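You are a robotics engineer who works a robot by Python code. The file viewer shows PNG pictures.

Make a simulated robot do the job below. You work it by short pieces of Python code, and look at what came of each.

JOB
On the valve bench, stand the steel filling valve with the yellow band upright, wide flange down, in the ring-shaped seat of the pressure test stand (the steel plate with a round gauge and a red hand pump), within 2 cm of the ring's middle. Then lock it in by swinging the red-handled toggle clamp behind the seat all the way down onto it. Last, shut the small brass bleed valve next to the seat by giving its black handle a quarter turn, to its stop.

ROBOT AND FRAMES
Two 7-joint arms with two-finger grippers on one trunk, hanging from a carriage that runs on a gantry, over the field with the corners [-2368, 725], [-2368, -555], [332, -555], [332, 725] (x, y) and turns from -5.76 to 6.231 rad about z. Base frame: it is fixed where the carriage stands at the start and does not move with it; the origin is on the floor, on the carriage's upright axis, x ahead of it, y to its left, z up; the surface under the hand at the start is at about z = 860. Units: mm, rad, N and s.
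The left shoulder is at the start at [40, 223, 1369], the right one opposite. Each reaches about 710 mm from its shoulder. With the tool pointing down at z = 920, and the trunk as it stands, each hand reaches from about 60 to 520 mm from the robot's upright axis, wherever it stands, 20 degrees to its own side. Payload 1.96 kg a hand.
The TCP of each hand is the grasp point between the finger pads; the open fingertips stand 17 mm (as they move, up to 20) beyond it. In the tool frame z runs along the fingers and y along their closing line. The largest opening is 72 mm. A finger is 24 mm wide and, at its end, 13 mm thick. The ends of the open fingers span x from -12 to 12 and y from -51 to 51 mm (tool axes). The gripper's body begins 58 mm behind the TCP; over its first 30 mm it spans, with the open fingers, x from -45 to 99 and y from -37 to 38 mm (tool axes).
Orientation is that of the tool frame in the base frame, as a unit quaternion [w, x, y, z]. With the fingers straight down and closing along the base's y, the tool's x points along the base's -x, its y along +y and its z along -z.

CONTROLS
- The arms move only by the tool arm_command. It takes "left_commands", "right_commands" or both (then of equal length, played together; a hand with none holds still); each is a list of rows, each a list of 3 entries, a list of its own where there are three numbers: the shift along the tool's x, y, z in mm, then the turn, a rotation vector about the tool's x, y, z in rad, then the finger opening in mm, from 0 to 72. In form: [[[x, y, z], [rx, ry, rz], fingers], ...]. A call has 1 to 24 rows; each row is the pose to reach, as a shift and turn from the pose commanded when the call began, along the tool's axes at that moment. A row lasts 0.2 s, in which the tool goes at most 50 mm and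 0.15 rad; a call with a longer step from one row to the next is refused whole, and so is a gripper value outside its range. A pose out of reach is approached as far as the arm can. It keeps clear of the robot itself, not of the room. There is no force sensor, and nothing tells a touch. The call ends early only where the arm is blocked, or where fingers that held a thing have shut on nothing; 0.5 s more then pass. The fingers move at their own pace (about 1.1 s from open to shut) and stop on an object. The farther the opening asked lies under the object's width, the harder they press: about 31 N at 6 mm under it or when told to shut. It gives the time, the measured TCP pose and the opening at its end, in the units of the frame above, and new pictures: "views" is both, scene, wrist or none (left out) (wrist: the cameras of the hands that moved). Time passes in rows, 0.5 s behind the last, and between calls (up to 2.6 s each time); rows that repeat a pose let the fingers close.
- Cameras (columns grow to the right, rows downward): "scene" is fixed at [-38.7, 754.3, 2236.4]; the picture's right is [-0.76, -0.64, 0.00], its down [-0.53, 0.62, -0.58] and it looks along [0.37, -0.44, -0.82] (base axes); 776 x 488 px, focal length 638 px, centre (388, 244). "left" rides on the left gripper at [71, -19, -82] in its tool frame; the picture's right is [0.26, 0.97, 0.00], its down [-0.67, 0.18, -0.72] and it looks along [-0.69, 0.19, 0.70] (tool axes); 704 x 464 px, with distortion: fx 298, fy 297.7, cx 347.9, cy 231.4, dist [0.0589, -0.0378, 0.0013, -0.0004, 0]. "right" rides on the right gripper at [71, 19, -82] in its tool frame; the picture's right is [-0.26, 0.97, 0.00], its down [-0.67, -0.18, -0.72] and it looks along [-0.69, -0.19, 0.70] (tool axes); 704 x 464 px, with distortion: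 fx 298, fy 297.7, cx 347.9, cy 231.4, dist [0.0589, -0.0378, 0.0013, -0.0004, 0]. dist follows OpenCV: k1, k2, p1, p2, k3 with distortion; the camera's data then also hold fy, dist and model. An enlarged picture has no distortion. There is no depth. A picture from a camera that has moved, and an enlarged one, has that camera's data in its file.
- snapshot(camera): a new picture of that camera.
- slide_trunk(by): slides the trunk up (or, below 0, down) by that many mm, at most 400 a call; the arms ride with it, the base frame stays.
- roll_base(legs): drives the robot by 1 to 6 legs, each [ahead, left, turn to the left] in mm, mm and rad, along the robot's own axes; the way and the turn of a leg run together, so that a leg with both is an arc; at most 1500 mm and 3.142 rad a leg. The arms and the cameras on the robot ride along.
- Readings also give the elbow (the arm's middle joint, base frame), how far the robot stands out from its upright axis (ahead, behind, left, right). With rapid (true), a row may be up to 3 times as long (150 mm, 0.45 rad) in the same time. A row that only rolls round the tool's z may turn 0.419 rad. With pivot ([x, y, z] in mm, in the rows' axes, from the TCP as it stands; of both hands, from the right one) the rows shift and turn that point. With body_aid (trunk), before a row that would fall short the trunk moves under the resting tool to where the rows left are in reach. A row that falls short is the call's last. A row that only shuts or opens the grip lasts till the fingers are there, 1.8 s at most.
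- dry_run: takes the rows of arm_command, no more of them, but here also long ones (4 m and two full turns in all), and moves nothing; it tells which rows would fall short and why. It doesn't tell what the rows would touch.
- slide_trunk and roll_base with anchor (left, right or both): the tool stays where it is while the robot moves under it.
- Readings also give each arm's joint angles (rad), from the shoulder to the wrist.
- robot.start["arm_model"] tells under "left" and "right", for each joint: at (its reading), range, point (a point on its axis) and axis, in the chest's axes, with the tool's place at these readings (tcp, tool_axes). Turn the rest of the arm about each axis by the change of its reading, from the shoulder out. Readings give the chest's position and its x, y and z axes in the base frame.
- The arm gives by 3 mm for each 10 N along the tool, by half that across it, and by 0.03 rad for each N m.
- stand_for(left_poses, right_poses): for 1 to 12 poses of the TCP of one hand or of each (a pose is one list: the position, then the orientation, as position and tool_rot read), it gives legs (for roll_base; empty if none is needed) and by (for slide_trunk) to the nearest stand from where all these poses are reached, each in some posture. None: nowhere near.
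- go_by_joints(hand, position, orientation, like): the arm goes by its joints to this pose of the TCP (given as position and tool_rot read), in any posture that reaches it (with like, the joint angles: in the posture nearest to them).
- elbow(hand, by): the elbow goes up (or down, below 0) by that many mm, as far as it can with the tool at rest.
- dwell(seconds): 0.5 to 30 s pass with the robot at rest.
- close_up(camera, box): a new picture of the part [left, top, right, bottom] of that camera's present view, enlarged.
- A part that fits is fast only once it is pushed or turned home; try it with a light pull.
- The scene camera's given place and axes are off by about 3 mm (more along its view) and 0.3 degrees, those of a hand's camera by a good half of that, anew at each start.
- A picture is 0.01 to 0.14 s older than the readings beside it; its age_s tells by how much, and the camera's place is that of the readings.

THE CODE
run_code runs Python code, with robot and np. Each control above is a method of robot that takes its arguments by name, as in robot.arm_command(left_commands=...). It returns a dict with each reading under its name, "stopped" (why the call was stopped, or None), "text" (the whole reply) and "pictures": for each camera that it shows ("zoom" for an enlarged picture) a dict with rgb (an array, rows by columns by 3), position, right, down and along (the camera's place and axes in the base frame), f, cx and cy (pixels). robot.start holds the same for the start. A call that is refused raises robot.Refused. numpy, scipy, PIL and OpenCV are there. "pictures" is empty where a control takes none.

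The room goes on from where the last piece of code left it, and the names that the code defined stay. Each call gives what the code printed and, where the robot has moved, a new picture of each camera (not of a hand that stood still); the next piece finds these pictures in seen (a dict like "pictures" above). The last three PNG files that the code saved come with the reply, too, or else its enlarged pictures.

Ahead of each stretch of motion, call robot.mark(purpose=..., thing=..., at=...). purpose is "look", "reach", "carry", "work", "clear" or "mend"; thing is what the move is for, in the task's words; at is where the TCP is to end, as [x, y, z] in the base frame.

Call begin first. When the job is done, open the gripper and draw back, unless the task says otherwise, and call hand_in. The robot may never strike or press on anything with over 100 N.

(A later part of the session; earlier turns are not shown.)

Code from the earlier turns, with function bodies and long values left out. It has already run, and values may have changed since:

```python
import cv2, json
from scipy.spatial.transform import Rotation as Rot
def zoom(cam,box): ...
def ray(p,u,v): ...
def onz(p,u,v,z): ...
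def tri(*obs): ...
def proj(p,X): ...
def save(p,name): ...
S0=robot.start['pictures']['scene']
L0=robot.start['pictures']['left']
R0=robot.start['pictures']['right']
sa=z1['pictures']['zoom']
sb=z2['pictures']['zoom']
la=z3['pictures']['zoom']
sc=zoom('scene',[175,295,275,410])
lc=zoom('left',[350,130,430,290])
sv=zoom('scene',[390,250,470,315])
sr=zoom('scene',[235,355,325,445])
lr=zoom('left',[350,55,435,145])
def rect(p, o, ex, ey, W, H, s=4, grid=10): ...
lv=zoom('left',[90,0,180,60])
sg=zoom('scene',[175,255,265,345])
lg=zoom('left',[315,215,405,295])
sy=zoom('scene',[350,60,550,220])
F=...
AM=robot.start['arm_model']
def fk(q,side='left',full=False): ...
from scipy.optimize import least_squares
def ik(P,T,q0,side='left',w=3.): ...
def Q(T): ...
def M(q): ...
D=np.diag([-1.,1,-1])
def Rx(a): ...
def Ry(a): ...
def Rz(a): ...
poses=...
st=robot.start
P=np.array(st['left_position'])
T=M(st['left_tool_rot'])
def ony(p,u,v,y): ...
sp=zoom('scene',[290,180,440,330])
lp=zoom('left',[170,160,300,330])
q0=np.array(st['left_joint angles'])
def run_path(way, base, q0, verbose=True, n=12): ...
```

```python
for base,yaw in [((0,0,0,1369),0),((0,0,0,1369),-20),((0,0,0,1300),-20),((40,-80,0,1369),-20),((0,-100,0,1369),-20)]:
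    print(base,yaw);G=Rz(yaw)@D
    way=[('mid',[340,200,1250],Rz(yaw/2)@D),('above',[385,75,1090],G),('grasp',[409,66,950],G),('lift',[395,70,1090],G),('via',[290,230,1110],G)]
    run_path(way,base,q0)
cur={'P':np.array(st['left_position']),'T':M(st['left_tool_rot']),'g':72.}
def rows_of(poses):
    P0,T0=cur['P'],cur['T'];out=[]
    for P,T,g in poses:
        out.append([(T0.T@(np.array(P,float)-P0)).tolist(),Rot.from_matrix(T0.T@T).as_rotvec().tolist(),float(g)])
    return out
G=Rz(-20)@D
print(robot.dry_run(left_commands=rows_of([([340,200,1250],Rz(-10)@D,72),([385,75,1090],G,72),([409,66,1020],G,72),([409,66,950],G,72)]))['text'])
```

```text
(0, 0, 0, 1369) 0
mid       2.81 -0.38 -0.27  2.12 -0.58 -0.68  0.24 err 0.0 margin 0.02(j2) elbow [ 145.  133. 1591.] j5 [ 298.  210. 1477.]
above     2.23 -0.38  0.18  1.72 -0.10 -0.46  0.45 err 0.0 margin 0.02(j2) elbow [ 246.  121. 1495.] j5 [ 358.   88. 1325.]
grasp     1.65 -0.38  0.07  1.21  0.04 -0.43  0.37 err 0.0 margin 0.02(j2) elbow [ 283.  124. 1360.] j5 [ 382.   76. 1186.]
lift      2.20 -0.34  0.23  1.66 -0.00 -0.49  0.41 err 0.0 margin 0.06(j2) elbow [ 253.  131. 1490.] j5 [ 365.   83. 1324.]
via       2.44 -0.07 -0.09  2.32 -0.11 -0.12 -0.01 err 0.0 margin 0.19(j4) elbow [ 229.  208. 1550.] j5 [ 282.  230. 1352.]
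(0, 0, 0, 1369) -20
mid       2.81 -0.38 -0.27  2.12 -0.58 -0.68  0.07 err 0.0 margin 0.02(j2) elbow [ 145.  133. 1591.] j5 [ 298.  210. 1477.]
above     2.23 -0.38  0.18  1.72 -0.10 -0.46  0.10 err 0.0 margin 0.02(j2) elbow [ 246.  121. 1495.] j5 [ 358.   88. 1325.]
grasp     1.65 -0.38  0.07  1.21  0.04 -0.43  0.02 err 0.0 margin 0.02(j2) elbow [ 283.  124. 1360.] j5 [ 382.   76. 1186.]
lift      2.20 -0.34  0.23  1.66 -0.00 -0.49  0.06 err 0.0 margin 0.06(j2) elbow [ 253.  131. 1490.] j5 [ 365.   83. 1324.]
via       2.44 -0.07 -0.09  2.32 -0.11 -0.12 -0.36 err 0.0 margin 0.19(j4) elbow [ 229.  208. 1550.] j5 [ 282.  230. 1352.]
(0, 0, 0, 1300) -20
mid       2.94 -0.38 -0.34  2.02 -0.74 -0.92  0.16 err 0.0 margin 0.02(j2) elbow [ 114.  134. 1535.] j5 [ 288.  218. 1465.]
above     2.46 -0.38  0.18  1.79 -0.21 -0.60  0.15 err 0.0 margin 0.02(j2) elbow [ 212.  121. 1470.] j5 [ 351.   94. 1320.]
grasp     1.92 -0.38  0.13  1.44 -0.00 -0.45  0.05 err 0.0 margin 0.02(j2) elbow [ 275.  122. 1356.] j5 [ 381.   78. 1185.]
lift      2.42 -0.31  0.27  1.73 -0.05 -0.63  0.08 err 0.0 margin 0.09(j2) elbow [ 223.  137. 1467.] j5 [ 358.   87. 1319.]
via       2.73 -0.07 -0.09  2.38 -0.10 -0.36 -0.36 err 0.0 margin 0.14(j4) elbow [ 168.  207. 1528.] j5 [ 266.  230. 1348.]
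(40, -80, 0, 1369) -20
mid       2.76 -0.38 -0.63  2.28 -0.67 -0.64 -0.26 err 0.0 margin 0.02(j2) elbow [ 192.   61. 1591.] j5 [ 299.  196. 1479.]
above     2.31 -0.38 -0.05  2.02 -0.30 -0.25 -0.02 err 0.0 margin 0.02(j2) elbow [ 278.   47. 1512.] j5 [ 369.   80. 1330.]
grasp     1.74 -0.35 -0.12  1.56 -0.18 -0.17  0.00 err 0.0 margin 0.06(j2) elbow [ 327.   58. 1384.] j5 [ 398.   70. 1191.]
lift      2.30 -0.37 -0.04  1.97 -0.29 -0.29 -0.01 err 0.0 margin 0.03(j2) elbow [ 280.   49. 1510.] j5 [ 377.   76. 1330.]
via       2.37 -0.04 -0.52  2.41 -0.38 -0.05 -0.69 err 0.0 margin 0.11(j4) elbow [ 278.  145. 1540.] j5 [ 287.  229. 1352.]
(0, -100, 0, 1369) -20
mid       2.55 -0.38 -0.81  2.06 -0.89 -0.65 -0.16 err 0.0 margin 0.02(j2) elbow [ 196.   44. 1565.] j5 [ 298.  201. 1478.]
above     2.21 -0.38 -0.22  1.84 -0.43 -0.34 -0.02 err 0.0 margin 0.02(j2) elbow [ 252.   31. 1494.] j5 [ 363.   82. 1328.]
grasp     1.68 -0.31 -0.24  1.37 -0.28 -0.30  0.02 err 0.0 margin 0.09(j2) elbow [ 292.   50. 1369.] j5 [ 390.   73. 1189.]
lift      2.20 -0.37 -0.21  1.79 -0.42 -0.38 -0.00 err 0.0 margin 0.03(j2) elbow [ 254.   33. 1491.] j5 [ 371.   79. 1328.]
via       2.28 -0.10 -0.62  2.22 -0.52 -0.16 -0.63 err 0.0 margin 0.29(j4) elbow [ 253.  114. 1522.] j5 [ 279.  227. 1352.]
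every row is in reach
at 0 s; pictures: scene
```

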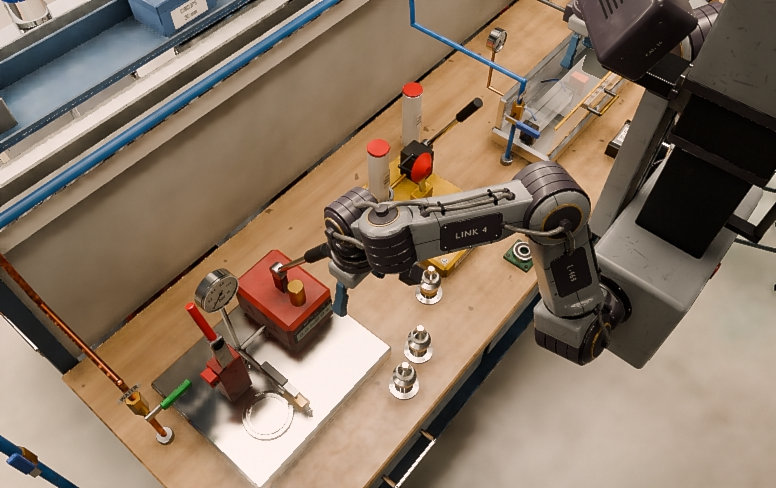

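```python
from scipy.interpolate import PchipInterpolator
def plan(way,step=35.,astep=0.10,n=None,ease=0.55):
    pts=[(cur['P'],cur['T'],cur['g'])]+[(np.array(p,float),t,g) for p,t,g in way]
    T0=cur['T'];V=np.array([np.r_[p,Rot.from_matrix(t@T0.T).as_rotvec(),g] for p,t,g in pts])
    def dist(V):
        d=np.diff(V,axis=0);return np.maximum(np.maximum(np.linalg.norm(d[:,:3],axis=1)/step,np.linalg.norm(d[:,3:6],axis=1)/astep),1e-6)
    u=np.r_[0,np.cumsum(dist(V))];f=PchipInterpolator(u,V);uu=np.linspace(0,u[-1],600);s=np.r_[0,np.cumsum(dist(f(uu)))]
    n=n or int(min(24,max(2,np.ceil(s[-1]))));t=np.arange(1,n+1)/n;t=(1-ease)*t+ease*(3*t**2-2*t**3)
    return [(v[:3],Rot.from_rotvec(v[3:6]).as_matrix()@T0,float(np.clip(v[6],0,72))) for v in f(np.interp(t*s[-1],s,uu))]
def show(r):
    for k in ('stopped','t','left_position','left_tool_rot','left_gripper_width','left_joint angles','left_elbow','chest position','robot x, y, heading'): print(k,r.get(k))
def go(poses,views='none',**kw):
    global last
    r=robot.arm_command(left_commands=rows_of(poses),views=views,**kw);last=r
    cur['P'],cur['T'],cur['g']=np.array(poses[-1][0],float),poses[-1][1],poses[-1][2]
    show(r);print('aim',cur['P'],'off',np.array(r['left_position'])-cur['P'],'deg',np.degrees(Rot.from_matrix(M(r['left_tool_rot'])@cur['T'].T).as_rotvec()))
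    if r['stopped']: print(r['text'])
    return r
pl=plan([([330,220,1260],D,72),([378,85,1120],D,68),([400,66,1040],D,66)])
print(robot.dry_run(left_commands=rows_of(pl))['text'],len(pl))
robot.mark(purpose='reach',thing='steel filling valve with the yellow band',at=[409,66,950])
r=go(pl)
```

```text
every row is in reach 16
stopped None
t 4.4
left_position [401.0, 64.5, 1040.1]
left_tool_rot [0.0, 0.001, 1.0, 0.002]
left_gripper_width 64.8
left_joint angles [1.965, -0.227, 0.391, 1.52, 0.305, -0.431, 0.225]
left_elbow [283.7, 156.5, 1440.3]
chest position [-0.1, -0.9, 1368.9]
robot x, y, heading [-0.2, 2.7, -0.0]
aim [ 400.   66. 1040.] off [ 1.  -1.5  0.1] deg [ 0.2 -0.  -0.1]
at 4 s; pictures: scene, left
```

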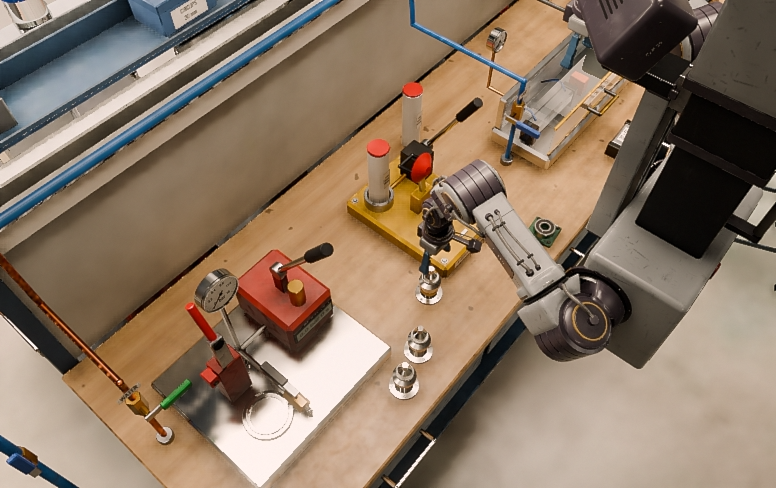

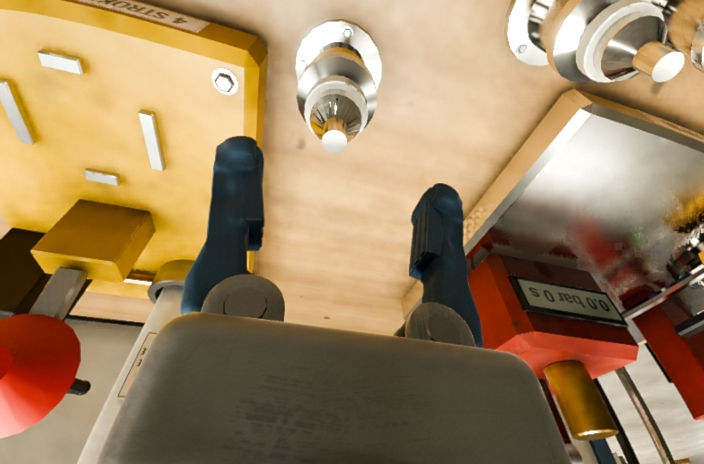

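```python
L1=seen['left'];S1=seen['scene']
l1=zoom('left',[270,10,410,165])
def circ(im,p,c,r,col=(0,255,0),ax=((1,0,0),(0,1,0))):
    a=np.linspace(0,2*np.pi,48,endpoint=False)
    X=np.array(c,float)+r*(np.cos(a)[:,None]*np.array(ax[0])+np.sin(a)[:,None]*np.array(ax[1]))
    for u,v in proj(p,X): cv2.circle(im,(int(round(u)),int(round(v))),1,col,-1)
X,e=tri((sv,398,140),(L1,334.5,141));print(X,e)
print('bolt',tri((sv,497,76),(L1,226,83)),tri((sv,448,358),(L1,347,33)))
prof=[(868,34),(921,26),(945,20),(X[2],6.8)]
ims=[]
for p in (l1,sv):
    im=p['rgb'].copy()
    for z,r_ in prof: circ(im,p,[X[0],X[1],z],r_)
    ims.append(im)
save(l1,'a.png');save(ims[0],'b.png');save(ims[1],'c.png')
print('pump lever end',ony(S1,328,249,335))
```

```text
[413.5  59.6 970.6] [0.4, 0.4]
bolt (array([424.2, -13.2, 912.6]), [0.0, 0.0]) (array([385.8,  59.1, 864.9]), [0.5, 0.5])
pump lever end [ 452.5  335.  1318.5]
at 4 s; pictures: a.png, b.png, c.png
```

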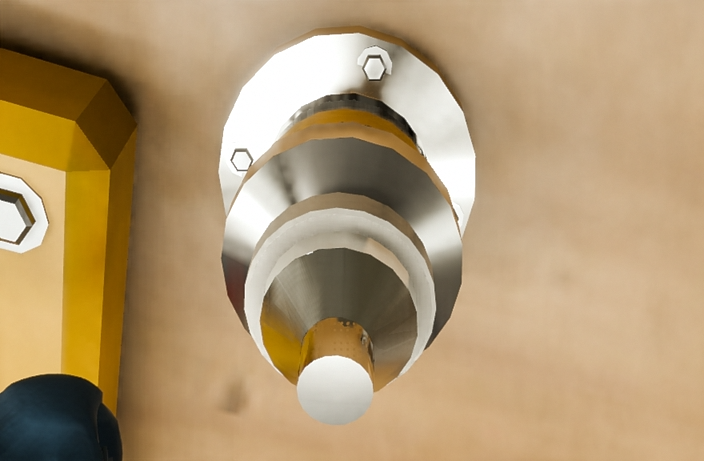

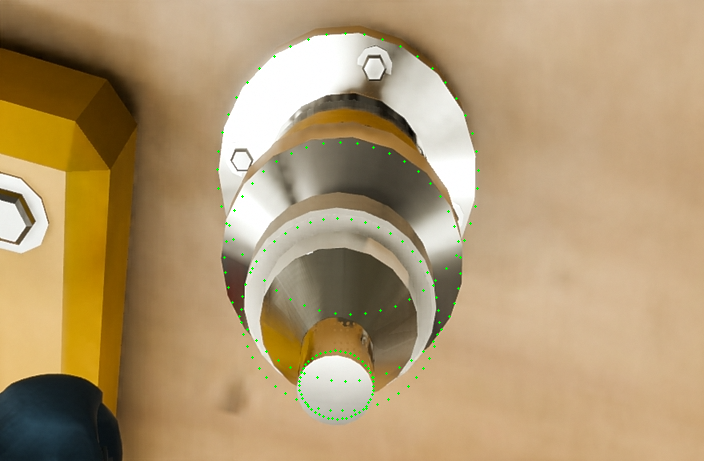

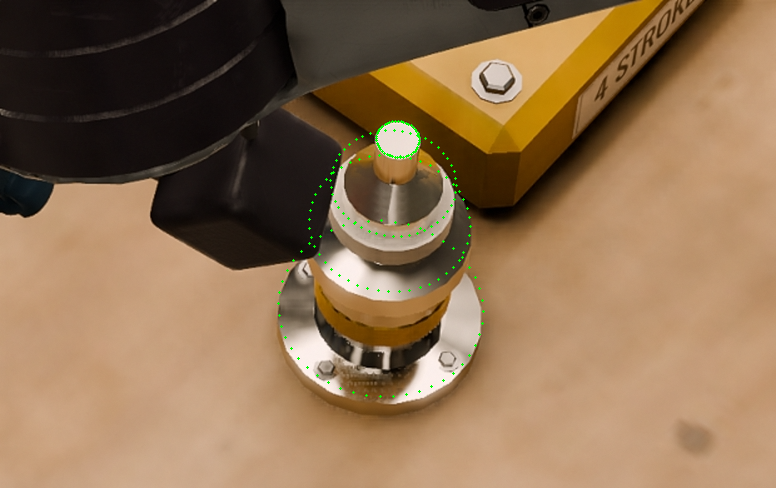

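```python
E={'flange':[(219,160),(236,97),(268,59),(310,37),(357,32),(403,44),(441,74),(468,119),(476,170)],
'upper':[(222,255),(227,213),(247,175),(275,152),(312,139),(350,137),(388,147),(421,168),(447,200),(462,245)],
'collar':[(245,290),(256,254),(277,229),(305,213),(338,208),(372,213),(400,229),(423,257),(435,295)],
'pin':[(297,390),(335,355),(373,390),(335,424),(308,365),(362,365),(361,415),(308,414)]}
for zf in (864,868,872):
    def f(v):
        out=[]
        for i,(k,pts) in enumerate(E.items()):
            z=zf if i==0 else v[5+i]
            out+=[np.linalg.norm(onz(l1,*uv,z)[:2]-v[:2])-v[2+i] for uv in pts]
        return out
    s=least_squares(f,[413,59,34,26,20,7,920,945,972]);print(zf,s.x,np.abs(s.fun).max())
```

```text
864 [413.8  59.6  34.   26.9  19.8   6.9 919.  937.9 971.9] 0.5426789466322326
868 [412.5  59.3  33.5  26.5  19.5   6.8 922.1 940.8 974.2] 0.5342750912947842
872 [411.2  59.1  33.   26.1  19.2   6.7 925.3 943.7 976.5] 0.5258712387359061
at 4 s; pictures: none, as the robot has not moved
```

```python
cur['P']=np.array([400.8,64.7,1040.1])
robot.mark(purpose='reach',thing='steel filling valve with the yellow band',at=[413,59.4,945])
pl=plan([([411,60.3,995],D,64),([413,59.4,945],D,62)],step=18)
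pl+=[(pl[-1][0],D,0)]
r=go(pl)
```

```text
stopped None
t 7.1
left_position [412.3, 60.0, 944.8]
left_tool_rot [0.0, 0.001, 1.0, -0.002]
left_gripper_width 30.9
left_joint angles [1.592, -0.293, 0.265, 1.141, 0.284, -0.431, 0.175]
left_elbow [290.6, 140.6, 1350.0]
chest position [-0.1, -0.8, 1368.9]
robot x, y, heading [-0.2, 2.7, -0.0]
aim [413.   59.4 945. ] off [-0.7  0.6 -0.2] deg [-0.2  0.  -0.1]
at 7 s; pictures: scene, left
```

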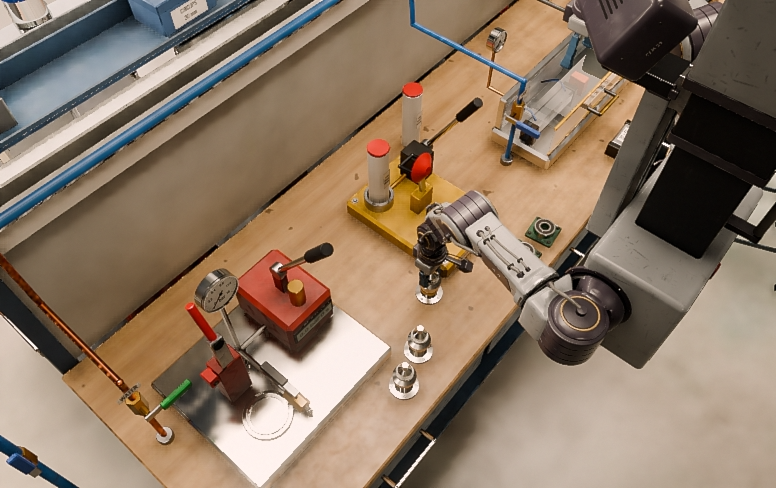

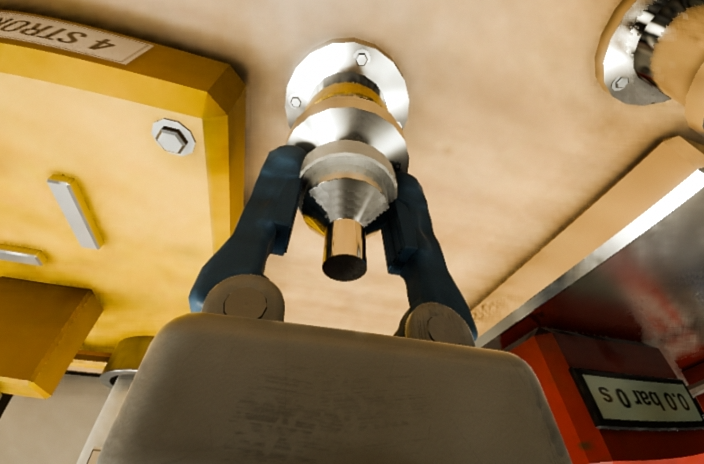

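```python
L2=seen['left']
l2=zoom('left',[240,30,460,290]);save(l2,'a.png')
print('pin',tri((l1,335,390),(L2,344.5,267)),'bolt1',tri((l1,374,68),(L2,362,59)),'bolt2',tri((l1,241,160),(L2,295.5,102)),'ybolt',tri((L1,225,85),(L2,170,140)))
q=np.array(last['left_joint angles'])
q=run_path([('lift',[405,66,1060],D),('via',[310,215,1115],D)],(0,0,0,1369),q)
for base in [(130,300,0,1369),(150,320,0,1369),(130,300,0,1300)]:
    print(base)
    way=[('over',[477,546,1100],D),('seat',[477,546,975],D),('up',[500,550,1270],D),('top',[620,550,1270],D),('hook',[640,545,1215],D),('a',[550,545,1200],D),('b',[450,545,1165],D),('down',[395,545,1065],D),('up',[420,500,1120],D),('bleed',[519,484,970],Rx(15)@D),('shut',[444,409,970],Rz(-90)@Rx(15)@D)]
    run_path(way,base,q)
```

```text
pin (array([416.4,  59.1, 967.5]), [0.9, 0.9]) bolt1 (array([392.5,  61. , 836.8]), [0.1, 0.1]) bolt2 (array([418.1,  29.9, 855.5]), [1.0, 1.0]) ybolt (array([427.6, -17. , 906. ]), [1.6, 1.6])
lift      2.02 -0.21  0.40  1.54  0.30 -0.47  0.22 err 0.0 margin 0.19(j2) elbow [ 278.  157. 1456.] j5 [ 375.   73. 1295.]
via       2.43  0.16  0.16  2.24  0.23 -0.19 -0.02 err 0.0 margin 0.27(j4) elbow [ 230.  259. 1546.] j5 [ 297.  215. 1356.]
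(130, 300, 0, 1369)
over      2.33  0.20  0.08  2.06  0.20 -0.27 -0.14 err 0.0 margin 0.46(j4) elbow [ 374.  572. 1525.] j5 [ 459.  543. 1340.]
seat      1.86  0.18  0.10  1.78  0.15 -0.08 -0.16 err 0.0 margin 0.58(j2) elbow [ 424.  567. 1416.] j5 [ 472.  545. 1217.]
up        2.81  0.17  0.07  1.98  0.27 -0.82 -0.18 err 0.0 margin 0.16(j1) elbow [ 280.  564. 1603.] j5 [ 450.  541. 1490.]
top       2.40  0.08  0.07  1.30  0.23 -1.09 -0.22 err 0.0 margin 0.49(j2) elbow [ 366.  543. 1542.] j5 [ 560.  537. 1475.]
hook      2.23  0.08  0.08  1.20  0.22 -1.02 -0.20 err 0.0 margin 0.48(j2) elbow [ 393.  541. 1505.] j5 [ 582.  533. 1425.]
a         2.49  0.15  0.10  1.77  0.24 -0.71 -0.17 err 0.0 margin 0.48(j1) elbow [ 349.  559. 1557.] j5 [ 505.  537. 1426.]
b         2.62  0.21  0.07  2.24  0.23 -0.38 -0.13 err 0.0 margin 0.27(j4) elbow [ 321.  575. 1577.] j5 [ 425.  542. 1403.]
down      2.26  0.24  0.05  2.33  0.19  0.08 -0.14 err 0.0 margin 0.18(j4) elbow [ 383.  582. 1509.] j5 [ 401.  546. 1307.]
up        2.46  0.13  0.21  2.33  0.24 -0.15  0.05 err 0.0 margin 0.19(j4) elbow [ 354.  551. 1553.] j5 [ 410.  500. 1362.]
bleed     1.76 -0.20  0.16  1.49  0.40 -0.31  0.12 err 0.0 margin 0.20(j2) elbow [ 425.  466. 1390.] j5 [ 498.  424. 1202.]
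shut      1.86 -0.38  0.22  1.95  0.22  0.35 -1.11 err 0.0 margin 0.02(j2) elbow [ 408.  420. 1410.] j5 [ 403.  398. 1206.]
(150, 320, 0, 1369)
over      2.35  0.17  0.13  2.15  0.21 -0.20 -0.07 err 0.0 margin 0.36(j4) elbow [ 392.  583. 1531.] j5 [ 463.  545. 1341.]
seat      1.87  0.14  0.13  1.87  0.16 -0.00 -0.10 err 0.0 margin 0.54(j2) elbow [ 445.  576. 1419.] j5 [ 477.  546. 1217.]
up        2.87  0.16  0.13  2.07  0.28 -0.79 -0.11 err 0.0 margin 0.10(j1) elbow [ 286.  582. 1610.] j5 [ 451.  544. 1492.]
top       2.48  0.07  0.11  1.44  0.25 -1.03 -0.17 err 0.0 margin 0.47(j2) elbow [ 372.  559. 1557.] j5 [ 561.  540. 1479.]
hook      2.30  0.06  0.13  1.35  0.23 -0.95 -0.15 err 0.0 margin 0.47(j2) elbow [ 402.  556. 1522.] j5 [ 585.  536. 1429.]
a         2.54  0.14  0.14  1.87  0.25 -0.66 -0.11 err 0.0 margin 0.43(j1) elbow [ 359.  574. 1567.] j5 [ 508.  540. 1428.]
b         2.65  0.19  0.13  2.33  0.24 -0.33 -0.05 err 0.0 margin 0.18(j4) elbow [ 335.  588. 1582.] j5 [ 428.  544. 1404.]
down      2.25  0.18  0.11  2.41  0.21  0.16 -0.04 err 0.0 margin 0.11(j4) elbow [ 408.  587. 1508.] j5 [ 406.  545. 1307.]
up        2.47  0.09  0.29  2.40  0.25 -0.10  0.15 err 0.0 margin 0.12(j4) elbow [ 373.  558. 1556.] j5 [ 413.  501. 1362.]
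bleed     1.78 -0.25  0.20  1.56  0.41 -0.27  0.19 err 0.0 margin 0.15(j2) elbow [ 441.  472. 1394.] j5 [ 501.  425. 1203.]
shut      1.83 -0.38  0.34  1.97  0.36  0.38 -1.05 err 0.0 margin 0.02(j2) elbow [ 427.  437. 1406.] j5 [ 404.  396. 1205.]
(130, 300, 0, 1300)
over      2.58  0.20  0.08  2.12  0.24 -0.45 -0.15 err 0.0 margin 0.39(j1) elbow [ 330.  573. 1502.] j5 [ 447.  542. 1335.]
seat      2.12  0.20  0.09  1.96  0.18 -0.16 -0.15 err 0.0 margin 0.55(j4) elbow [ 403.  572. 1410.] j5 [ 466.  544. 1217.]
up        2.94  0.13  0.07  1.87  0.30 -1.06 -0.22 err 0.0 margin 0.03(j1) elbow [ 249.  555. 1548.] j5 [ 441.  537. 1477.]
top       2.48  0.05  0.04  1.18  0.25 -1.30 -0.24 err 0.0 margin 0.46(j2) elbow [ 351.  536. 1489.] j5 [ 555.  534. 1462.]
hook      2.34  0.06  0.07  1.14  0.24 -1.19 -0.22 err 0.0 margin 0.46(j2) elbow [ 377.  536. 1461.] j5 [ 577.  531. 1414.]
a         2.65  0.13  0.10  1.73  0.27 -0.91 -0.19 err 0.0 margin 0.32(j1) elbow [ 317.  555. 1515.] j5 [ 496.  535. 1416.]
b         2.86  0.21  0.08  2.23  0.27 -0.62 -0.14 err 0.0 margin 0.10(j1) elbow [ 267.  574. 1538.] j5 [ 410.  539. 1395.]
down      2.58  0.24  0.05  2.44  0.23 -0.13 -0.12 err 0.0 margin 0.07(j4) elbow [ 328.  585. 1500.] j5 [ 386.  544. 1307.]
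up        2.75  0.16  0.23  2.37  0.25 -0.40  0.06 err 0.0 margin 0.14(j4) elbow [ 294.  557. 1528.] j5 [ 393.  501. 1357.]
bleed     2.01 -0.20  0.20  1.69  0.37 -0.37  0.14 err 0.0 margin 0.20(j2) elbow [ 412.  466. 1385.] j5 [ 494.  426. 1201.]
shut      2.16 -0.38  0.30  2.15  0.17  0.27 -1.07 err 0.0 margin 0.02(j2) elbow [ 383.  418. 1411.] j5 [ 397.  400. 1206.]
at 7 s; pictures: a.png
```

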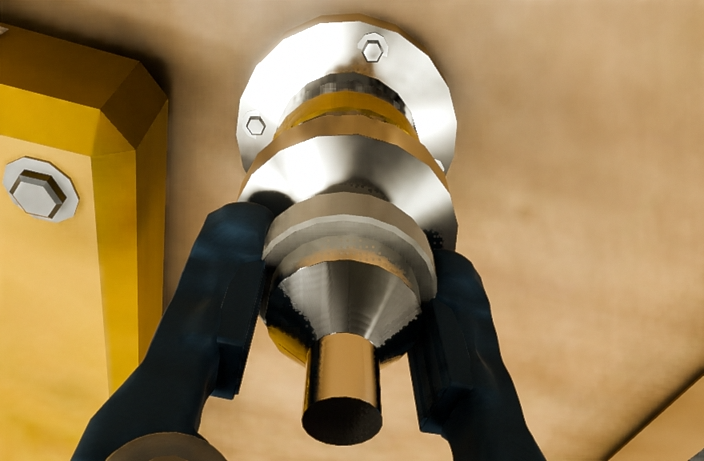

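```python
E2={'flange':[(236,130),(240,92),(257,58),(287,34),(323,22),(362,22),(399,35),(429,58),(449,90),(457,126)],
'upper':[(250,190),(271,162),(302,143),(337,135),(373,138),(406,152),(434,175),(452,207)],
'collar':[(263,259),(281,235),(307,220),(337,214),(367,216),(395,228),(418,246),(434,272)],
'pin':[(302,419),(342,397),(382,421),(342,445),(313,403),(372,405),(370,438),(313,437)]}
def f(v):
    out=[]
    for p,EE,c in ((l1,E,v[:2]),(l2,E2,v[10:12])):
      for i,(k,pts) in enumerate(EE.items()):
        out+=[np.linalg.norm(onz(p,*uv,v[6+i])[:2]-c)-v[2+i] for uv in pts]
    return out
s=least_squares(f,[413,59,34,26,20,7,866,920,940,972,413,59]);print(s.x,np.abs(s.fun).max());vfit=s.x
P=np.array(last['left_position']);T=M(last['left_tool_rot'])
save(rect(L2,P+T@[0,0,0],T[:,1],T[:,2],100,100,7),'a.png')
sz=zoom('scene',[390,240,480,315]);save(sz,'b.png')
```

```text
[414.9  59.7  34.6  27.1  19.9   7.  860.8 916.2 935.1 969.8 414.4  57.8] 1.2319122155448987
at 7 s; pictures: a.png, b.png
```

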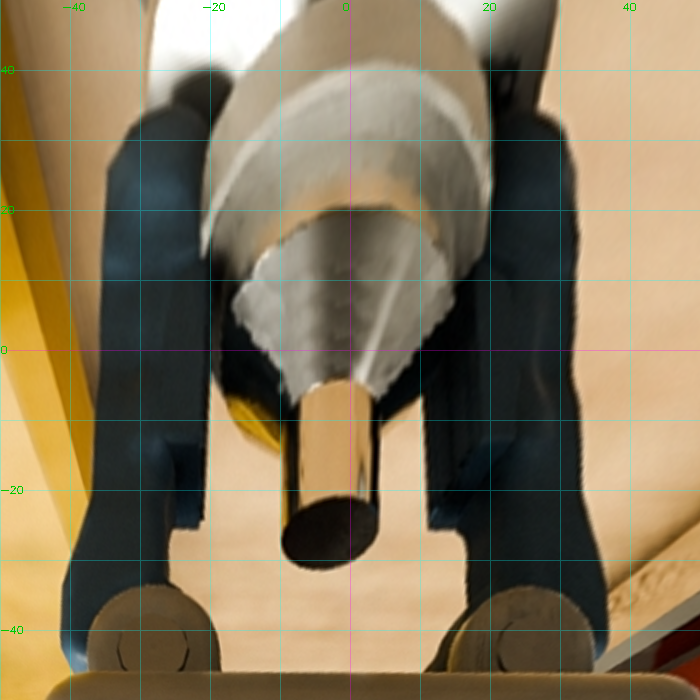

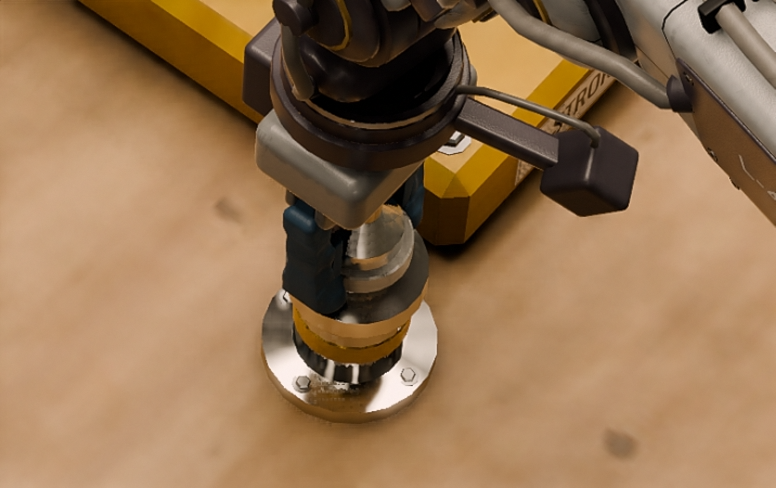

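```python
Pg=np.array(last['left_position'])
robot.mark(purpose='carry',thing='steel filling valve with the yellow band',at=[477,546,975])
r=go(plan([([413,59.4,975],D,0)],n=3))
L3=robot.snapshot(camera='left')['pictures']['left']
l3=zoom('left',[240,30,460,290]);save(np.hstack([l2['rgb'][:,180:530],l3['rgb'][:,180:530]]),'a.png')
```

```text
stopped None
t 8.2
left_position [413.4, 59.4, 976.0]
left_tool_rot [0.0, 0.001, 1.0, -0.002]
left_gripper_width 30.9
left_joint angles [1.712, -0.276, 0.305, 1.264, 0.288, -0.429, 0.19]
left_elbow [288.4, 144.7, 1376.6]
chest position [-0.4, -0.9, 1368.9]
robot x, y, heading [-0.2, 2.7, -0.0]
aim [413.   59.4 975. ] off [0.4 0.  1. ] deg [-0.2  0.  -0.1]
at 8 s; pictures: scene, left, a.png
```

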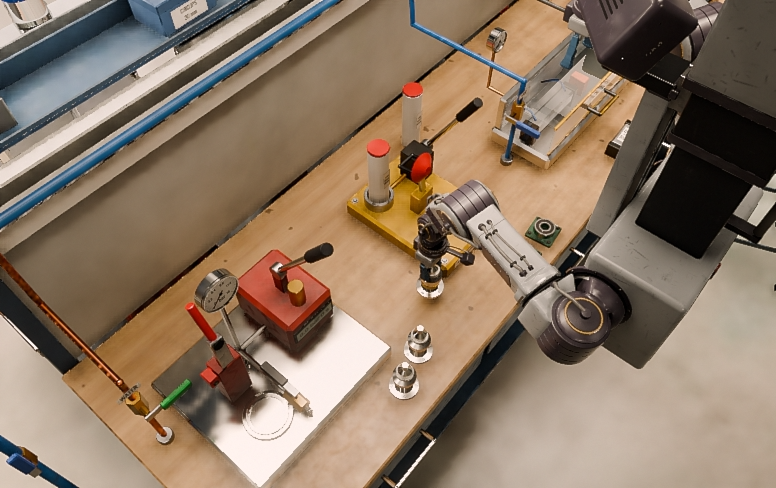

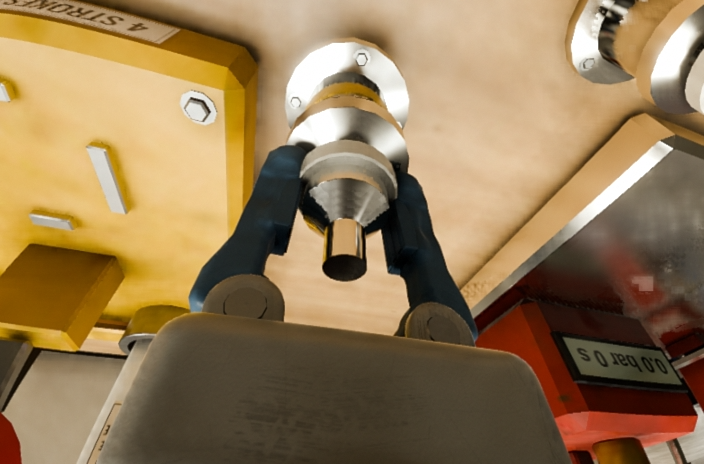

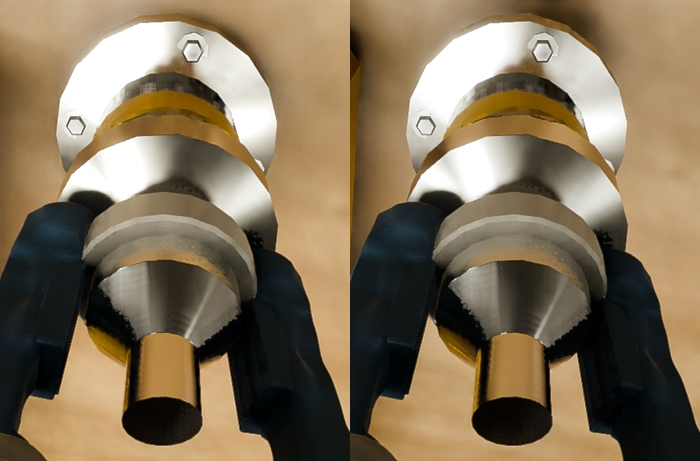

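```python
pl=plan([([408,64,1050],D,0),([370,125,1098],D,0),([295,295,1105],D,0)],step=28)
print(robot.dry_run(left_commands=rows_of(pl))['text'],len(pl))
r=go(pl)
if not r['stopped'] and r['left_gripper_width']>28:
    r=robot.roll_base(legs=[[120,245,0]]);last=r;print(r['text'])
```

```text
every row is in reach 13
stopped None
t 11.3
left_position [295.4, 294.1, 1107.1]
left_tool_rot [0.0, 0.001, 1.0, -0.002]
left_gripper_width 30.9
left_joint angles [2.456, 0.326, -0.108, 2.253, 0.176, -0.155, -0.323]
left_elbow [218.4, 310.8, 1540.7]
chest position [-0.3, -1.1, 1368.9]
robot x, y, heading [-0.2, 2.7, -0.0]
aim [ 295.  295. 1105.] off [ 0.4 -0.9  2.1] deg [-0.2  0.  -0.1]
t: 13.4
left_position: [416.3, 537.5, 1105.9]
left_tool_rot: [0.0, 0.002, 1.0, -0.002]
left_gripper_width: 30.9
left_joint angles: [2.456, 0.325, -0.106, 2.253, 0.176, -0.154, -0.321]
left_elbow: [335.6, 551.4, 1540.7]
right_position: [468.5, -59.8, 1417.8]
right_tool_rot: [0.0, 0.001, 1.0, 0.0]
right_gripper_width: 72.0
right_joint angles: [2.883, -0.155, -0.702, 1.616, -1.101, -1.253, 0.414]
right_elbow: [247.7, 41.2, 1614.7]
trunk travel left (down, up): [-692.0, 148.0]
robot x, y, heading: [117.9, 244.7, -0.003]
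stands out: [394.0, 94.0, 367.0, 376.0]
chest position: [119.5, 242.3, 1368.6]
chest axes: [[1.0, -0.0017, -0.0002], [0.0017, 1.0, -0.0001], [0.0002, 0.0001, 1.0]]
at 13 s; pictures: scene, right, left
```

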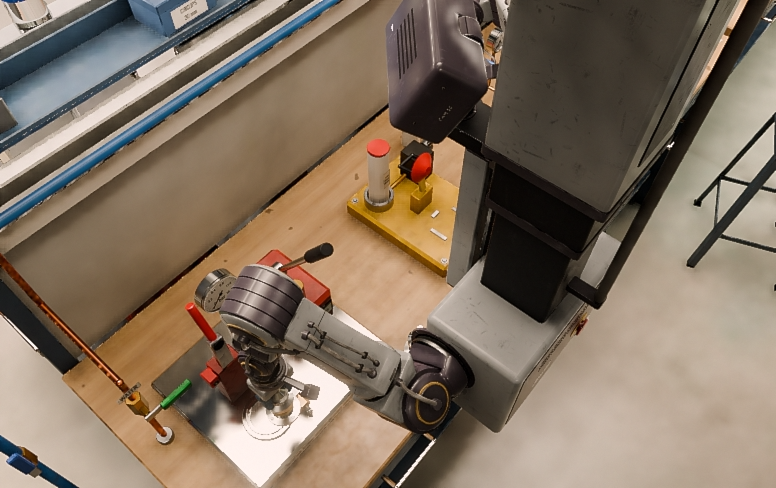

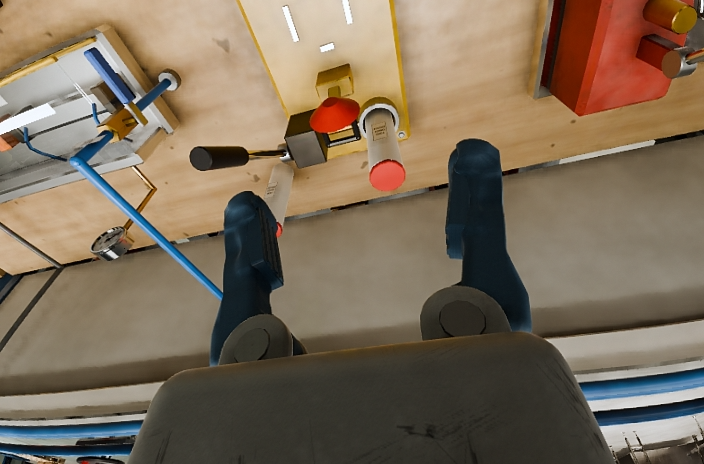

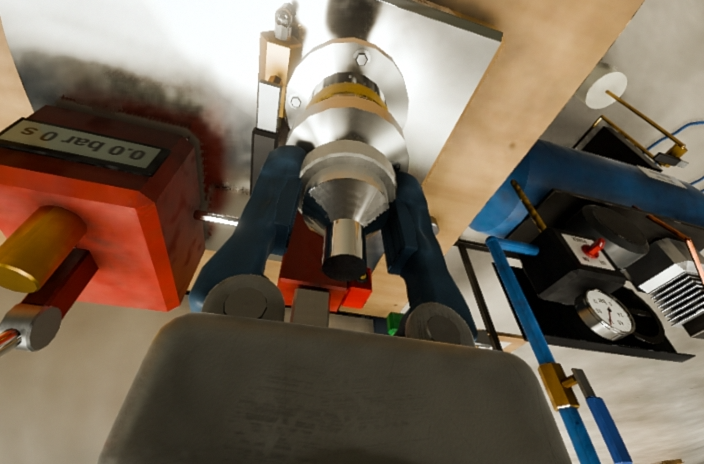

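```python
L4=seen['left'];S4=seen['scene']
l4=zoom('left',[225,0,335,150]);save(l4,'a.png')
l4b=zoom('left',[270,215,390,335]);save(l4b,'b.png')
print(proj(l4,[[405.8,484.1,922.7],[437.4,477.2,962.4],[437.1,491.6,961.4],[472.2,477.4,963.1],[471.6,492,964.5]]))
print('plate corner',tri((L4,501,41),(la,508,52)))
```

```text
[[366.9  56. ]
 [294.8 245.5]
 [358.7 259.6]
 [286.7 386. ]
 [343.8 400.6]]
plate corner (array([379.6, 653.8, 904.9]), [0.1, 0.1])
at 13 s; pictures: a.png, b.png
```

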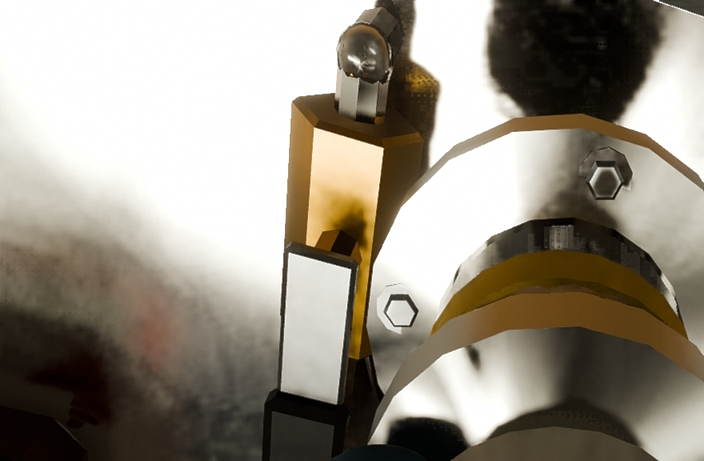

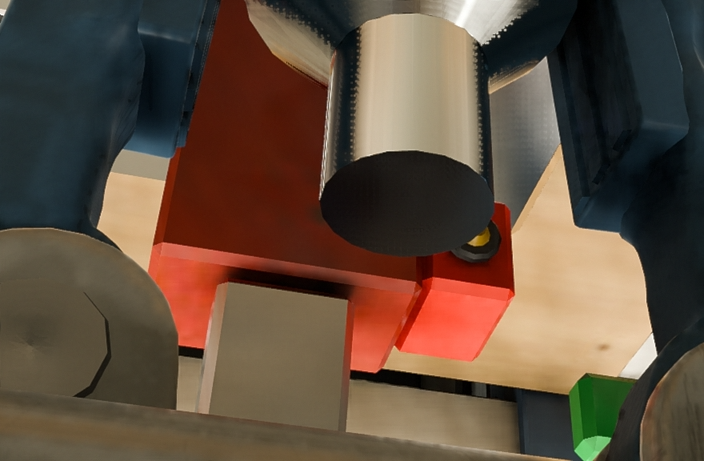

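```python
print(tri((sr,551,301),(lr,292,73),(l4,364,53)),tri((sr,496,201),(lr,250,209),(l4,289,253)),tri((sr,471,229),(lr,289,219),(l4,351,268)))
print('post',tri((sc,453,254),(l4b,160,250)),tri((sc,424,273),(l4b,229,282)),tri((sc,384,310),(l4b,347,299)),tri((sc,351,374),(l4b,478,236)),tri((sc,310,293),(l4b,381,372)))
cur['P']=np.array([415.8,538.0,1104.8]);cur['T']=Rz(-0.05)@D
r=go(plan([([464,545,1075],D,0),([475.5,546,1008],D,0)],step=20))
l5=zoom('left',[240,0,460,170]);save(l5,'a.png')
s5=zoom('scene',[225,365,325,450]);save(s5,'b.png')
```

```text
(array([405.4, 483.9, 923.5]), [0.6, 0.2, 0.5]) (array([437.4, 477.1, 964.8]), [1.3, 0.2, 1.1]) (array([437.4, 491.1, 963.6]), [1.5, 0.3, 1.3])
post (array([ 554.1,  516.4, 1047.6]), [0.8, 0.8]) (array([ 555.6,  532.2, 1051.6]), [1.3, 1.3]) (array([ 555.9,  557.5, 1051.3]), [0.9, 0.9]) (array([ 553.1,  586.5, 1031.2]), [0.5, 0.5]) (array([ 591.4,  573.6, 1047.2]), [1.0, 1.0])
stopped None
t 15.1
left_position [474.9, 545.5, 1007.5]
left_tool_rot [0.001, 0.002, 1.0, -0.002]
left_gripper_width 30.9
left_joint angles [1.995, 0.319, -0.01, 1.805, 0.117, -0.168, -0.319]
left_elbow [397.4, 545.4, 1441.5]
chest position [119.7, 242.7, 1368.6]
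robot x, y, heading [118.2, 245.2, -0.003]
aim [ 475.5  546.  1008. ] off [-0.6 -0.5 -0.5] deg [-0.2 -0.1 -0.2]
at 15 s; pictures: scene, left, a.png, b.png
```

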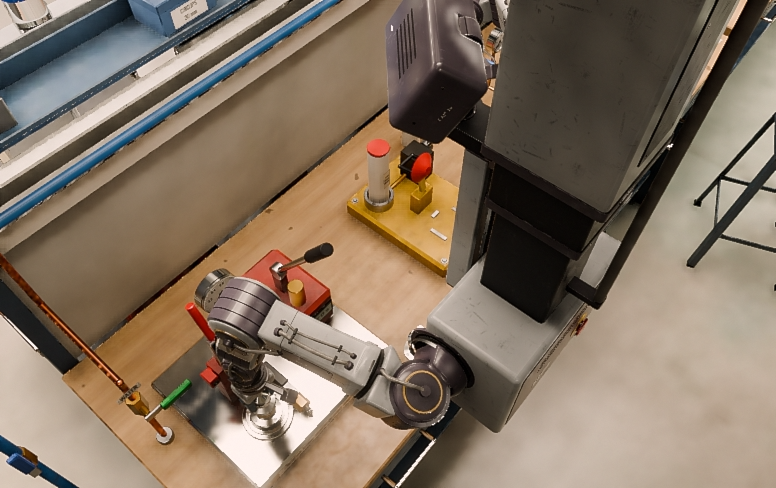

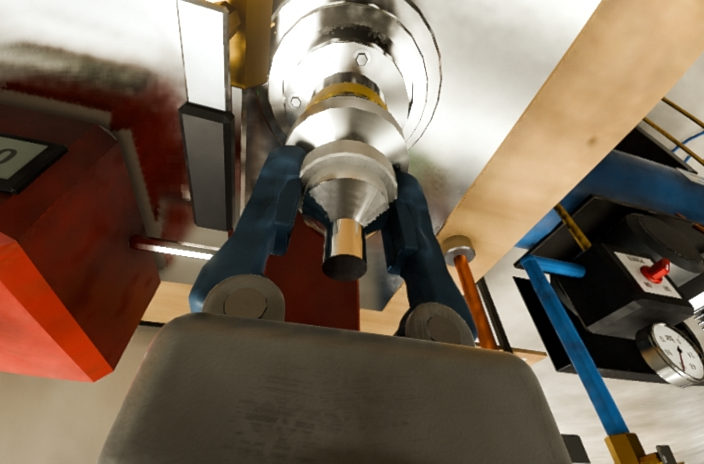

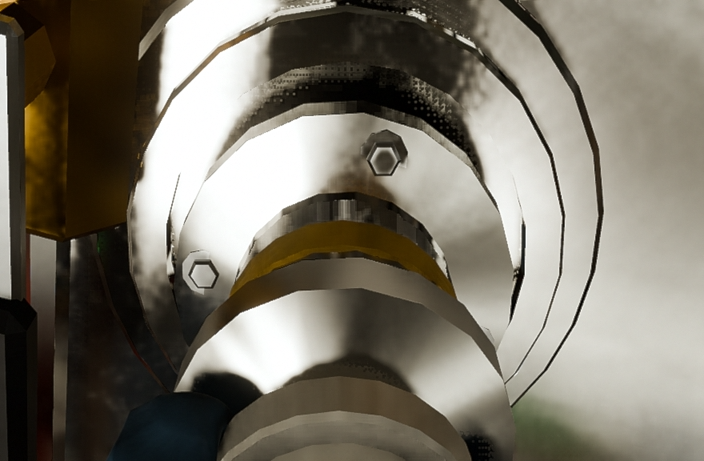

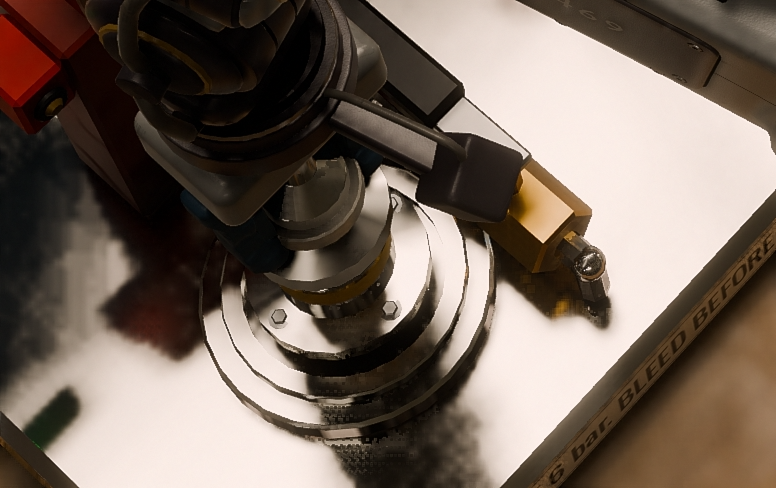

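```python
L5=seen['left']
ER=[(l5,[(563,216),(551,153),(522,95),(476,48),(414,16),(346,6),(276,16),(215,48),(169,98),(140,162),(131,230),(544,328)]),
(sr,[(205,357),(214,385),(235,409),(265,426),(300,432),(340,429),(378,415),(410,388),(430,350),(435,310)])]
for zr in (895,900,905):
    s=least_squares(lambda v:[np.linalg.norm(onz(l5,*uv,zr)[:2]-v[:2])-v[2] for uv in ER[0][1]],[477,546,44]);s2=least_squares(lambda v:[np.linalg.norm(onz(sr,*uv,zr)[:2]-v[:2])-v[2] for uv in ER[1][1]],[477,546,44]);print(zr,s.x,np.abs(s.fun).max(),s2.x)
P=np.array(last['left_position'])
s=least_squares(lambda v:[np.linalg.norm(onz(l5,*uv,862+P[2]-Pg[2])[:2]-v[:2])-34.5 for uv in [(355,113),(298,116),(246,141),(205,181),(412,127),(462,160),(497,208),(512,262)]],[477,546]);print('flange',s.x,s.fun)
l5b=zoom('left',[160,0,270,240]);save(l5b,'a.png')
print(tri((sr,432,146),(L5,186,102),(l4,281,390)),tri((sr,406,173),(L5,226,112),(l4,337,404)))
print([onz(L5,*uv,967) for uv in [(183,113),(225,122),(197,225),(227,231)]])
```

```text
895 [483.  546.1  50.3] 0.4307959920186093 [480.9 543.4  46.6]
900 [481.  545.6  49. ] 0.4198006773752354 [478.9 544.2  46.5]
905 [479.  545.   47.8] 0.40880536900760234 [477.  544.9  46.3]
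flange [478. 544.] [-0.2  0.2  0.   0.  -0.1  0.   0.1  0. ]
(array([466.6, 479.3, 976.5]), [1.0, 0.7, 1.0]) (array([468.6, 492.4, 972.4]), [1.4, 0.9, 1.1])
[array([477.9, 473.3, 967. ]), array([477.2, 490. , 967. ]), array([546.5, 472.8, 967. ]), array([547.2, 489.3, 967. ])]
at 15 s; pictures: a.png
```

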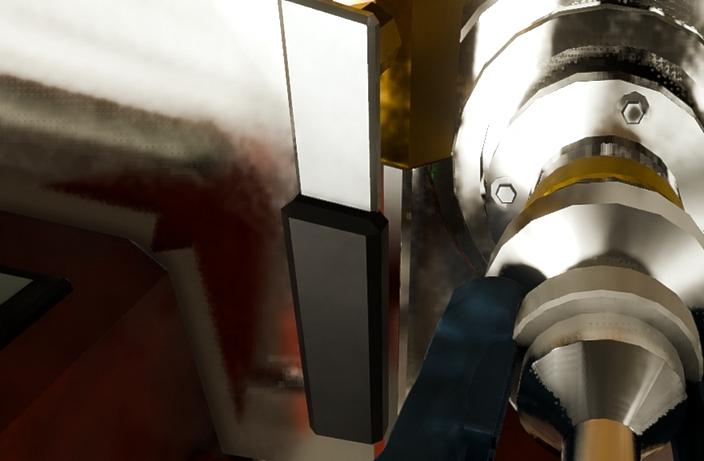

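```python
def onx(p,u,v,x):
    o,d=ray(p,u,v);return o+d*(x-o[0])/d[0]
print([onx(l5,*uv,443.5) for uv in [(355,113),(355,100),(357,78),(358,62)]])
# bundle adjustment with camera mounting errors
views={'S':[S0,sa,sb,sc,sv,sr,sg,sp,s5],'L0':[L0,la,lc,lr,lg,lp,lv],'L1':[L1,l1],'L2':[L2,l2],'L4':[L4,l4,l4b],'L5':[L5,l5,l5b]}
OBS={'ball':[(sr,551,301),(lr,292,73),(l4,364,53)],
'h1':[(sr,495,200),(lr,250,209),(l4,289,253)],
'h2':[(sr,471,228),(lr,289,219),(l4,351,268),(l5b,368,26)],
'k1':[(sr,427,136),(lr,216,320),(l4,272,410),(l5b,289,219)],
'k2':[(sr,399,165),(lr,256,330),(l4,334,425),(l5b,368,235)],
'k3':[(sr,312,37),(l5b,315,430)],'k4':[(sr,284,63),(l5b,371,442)],
'lamp':[(sc,353,376),(lc,404,154),(l4b,478,236)],
'lb1':[(sc,420,277),(lc,331,161),(l4b,229,282)],'lb2':[(sc,384,310),(lc,366,168),(l4b,347,299)],
'tip':[(sg,223,276),(lg,504,372)],'pad':[(sc,362,212),(lc,357,248)],
'g_hub':[(sg,392,210),(lg,304,243)],'g9.6':[(sg,397,156),(lg,266,302)],
'pin':[(sv,398,140),(l1,335,390)],'bolt1':[(sv,448,358),(l1,374,68)],
'ybolt':[(sv,497,75),(L1,225,85),(L2,170,140)],
'cap':[(sa,499,88),(la,127,236),(L4,14,278)],
}
CIR={'ring':([(l5,uv) for uv in ER[0][1]]+[(sr,uv) for uv in ER[1][1]],[477,545,908,46]),
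'flange0':([(l1,uv) for uv in E['flange']]+[(sv,uv) for uv in [(278,320),(286,353),(308,380),(341,398),(379,403),(417,397),(451,378),(473,350),(481,315)]],[414,59,863,34.5])}
def vname(p):
    return [k for k,v in views.items() if any(p is x for x in v)][0]
def bundle():
    ks=list(OBS);vs=[k for k in views if k!='S'];cs=list(CIR)
    pre={k:[(vname(p),p)+ray(p,u,v) for p,u,v in OBS[k]] for k in ks};prc={k:[(vname(p),p)+ray(p,*uv) for p,uv in CIR[k][0]] for k in cs}
    nc=12+6*len(vs)
    def cor(x,vn,p,o,d):
        C=np.stack([p['right'],p['down'],p['along']],1)
        if vn=='S': return o+C@(x[0:3]*[2.5,2.5,5]),d+np.cross(C@(x[3:6]*0.004),d)
        i=12+6*vs.index(vn)
        return o+C@(x[6:9]*[1.4,1.4,2.5])+x[i:i+3]*.5,d+np.cross(C@(x[9:12]*0.0025)+x[i+3:i+6]*0.0012,d)
    def f(x):
        out=list(x[:nc])
        for j,k in enumerate(ks):
            X=x[nc+3*j:nc+3*j+3]
            for vn,p,o,d in pre[k]:
                o,d=cor(x,vn,p,o,d);out+=list(np.cross(X-o,d)/0.5)
        for j,k in enumerate(cs):
            c=x[nc+3*len(ks)+4*j:][:4]
            for vn,p,o,d in prc[k]:
                o,d=cor(x,vn,p,o,d);out.append((np.linalg.norm((o+d*(c[2]-o[2])/d[2])[:2]-c[:2])-c[3])/0.6)
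        return out
    x0=np.r_[np.zeros(nc),np.concatenate([tri(*OBS[k])[0] for k in ks]),np.concatenate([CIR[k][1] for k in cs])]
    s=least_squares(f,x0);sd=np.sqrt(np.diag(np.linalg.inv(s.jac.T@s.jac)))
    print('cost',s.cost,'cams',s.x[:nc])
    for j,k in enumerate(ks): print(k,s.x[nc+3*j:][:3],sd[nc+3*j:][:3])
    for j,k in enumerate(cs): print(k,s.x[nc+3*len(ks)+4*j:][:4],sd[nc+3*len(ks)+4*j:][:4])
    def fix(p,vn=None):
        q=dict(p);vn=vn or vname(p)
        for a in ('right','down','along'): q['position'],q[a]=cor(s.x,vn,p,p['position'],p[a])
        return q
    return fix
fix=bundle()
```

```text
[array([443.5, 537. , 928.4]), array([443.5, 537. , 920.2]), array([443.5, 537.5, 904. ]), array([443.5, 537.8, 890.8])]
cost 45.61956879412784 cams [-0.5 -0.3  0.8 -0.1  0.5  0.7  0.1 -0.2 -0.6 -0.5  0.1 -0.2 -0.1  0.3
  0.9  0.2 -0.3  0.9 -0.8 -0.6 -0.5 -0.2  0.3 -0.4  1.2  1.   0.3  0.2
 -0.4  0.4  0.3 -0.3 -0.7 -0.  -0.  -0.7 -0.6 -0.3 -0.1 -0.1  0.2 -0.1]
ball [403.7 483.7 930. ] [2.1 1.5 2.9]
h1 [435.7 476.9 970. ] [2.1 1.5 2.8]
h2 [435.6 490.7 969.1] [2.  1.5 2.6]
k1 [472.  476.3 976.2] [2.1 1.5 2.4]
k2 [472.6 491.3 974.7] [2.1 1.5 2.6]
k3 [536.4 475.7 975. ] [2.3 1.6 2.5]
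k4 [536.6 490.8 975.6] [2.3 1.6 2.5]
lamp [ 551.3  584.6 1032.9] [2.2 1.5 2.3]
lb1 [ 556.5  532.2 1051.3] [2.1 1.5 2.2]
lb2 [ 555.5  556.1 1052.3] [2.1 1.5 2.2]
tip [ 609.1  543.2 1224.8] [2.2 1.5 2.2]
pad [ 560.7  543.2 1127.8] [2.2 1.5 2.4]
g_hub [ 600.9  483.2 1198.5] [2.2 1.5 2.3]
g9.6 [ 603.2  473.1 1219.3] [2.2 1.5 2.2]
pin [412.4  59.2 971.5] [2.1 1.5 2.3]
bolt1 [384.5  58.8 866.4] [2.1 1.6 2.6]
ybolt [424.6 -15.7 910.4] [2.4 1.8 3.1]
cap [ 574.3  333.9 1064.9] [2.1 1.5 2.2]
ring [474.6 544.  913.5  45.8] [2.1 1.5 2.4 0.3]
flange0 [412.8  59.4 864.5  34.2] [2.1 1.6 2.3 0.3]
at 15 s; pictures: none, as the robot has not moved
```

```python
robot.mark(purpose='carry',thing='steel filling valve with the yellow band',at=[474,546,995])
r=go(plan([([474.2,546,994.5],D,0)],n=3))
l6=zoom('left',[240,0,460,170]);save(l6,'a.png')
s6=zoom('scene',[225,365,325,450]);save(s6,'b.png')
```

```text
stopped None
t 16.0
left_position [475.7, 545.3, 996.7]
left_tool_rot [0.001, 0.002, 1.0, -0.002]
left_gripper_width 30.9
left_joint angles [1.951, 0.318, -0.002, 1.778, 0.112, -0.154, -0.316]
left_elbow [403.9, 545.8, 1434.1]
chest position [119.8, 242.8, 1368.6]
robot x, y, heading [118.2, 245.2, -0.003]
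aim [474.2 546.  994.5] off [ 1.5 -0.7  2.2] deg [-0.2 -0.1 -0.2]
at 16 s; pictures: scene, left, a.png, b.png
```

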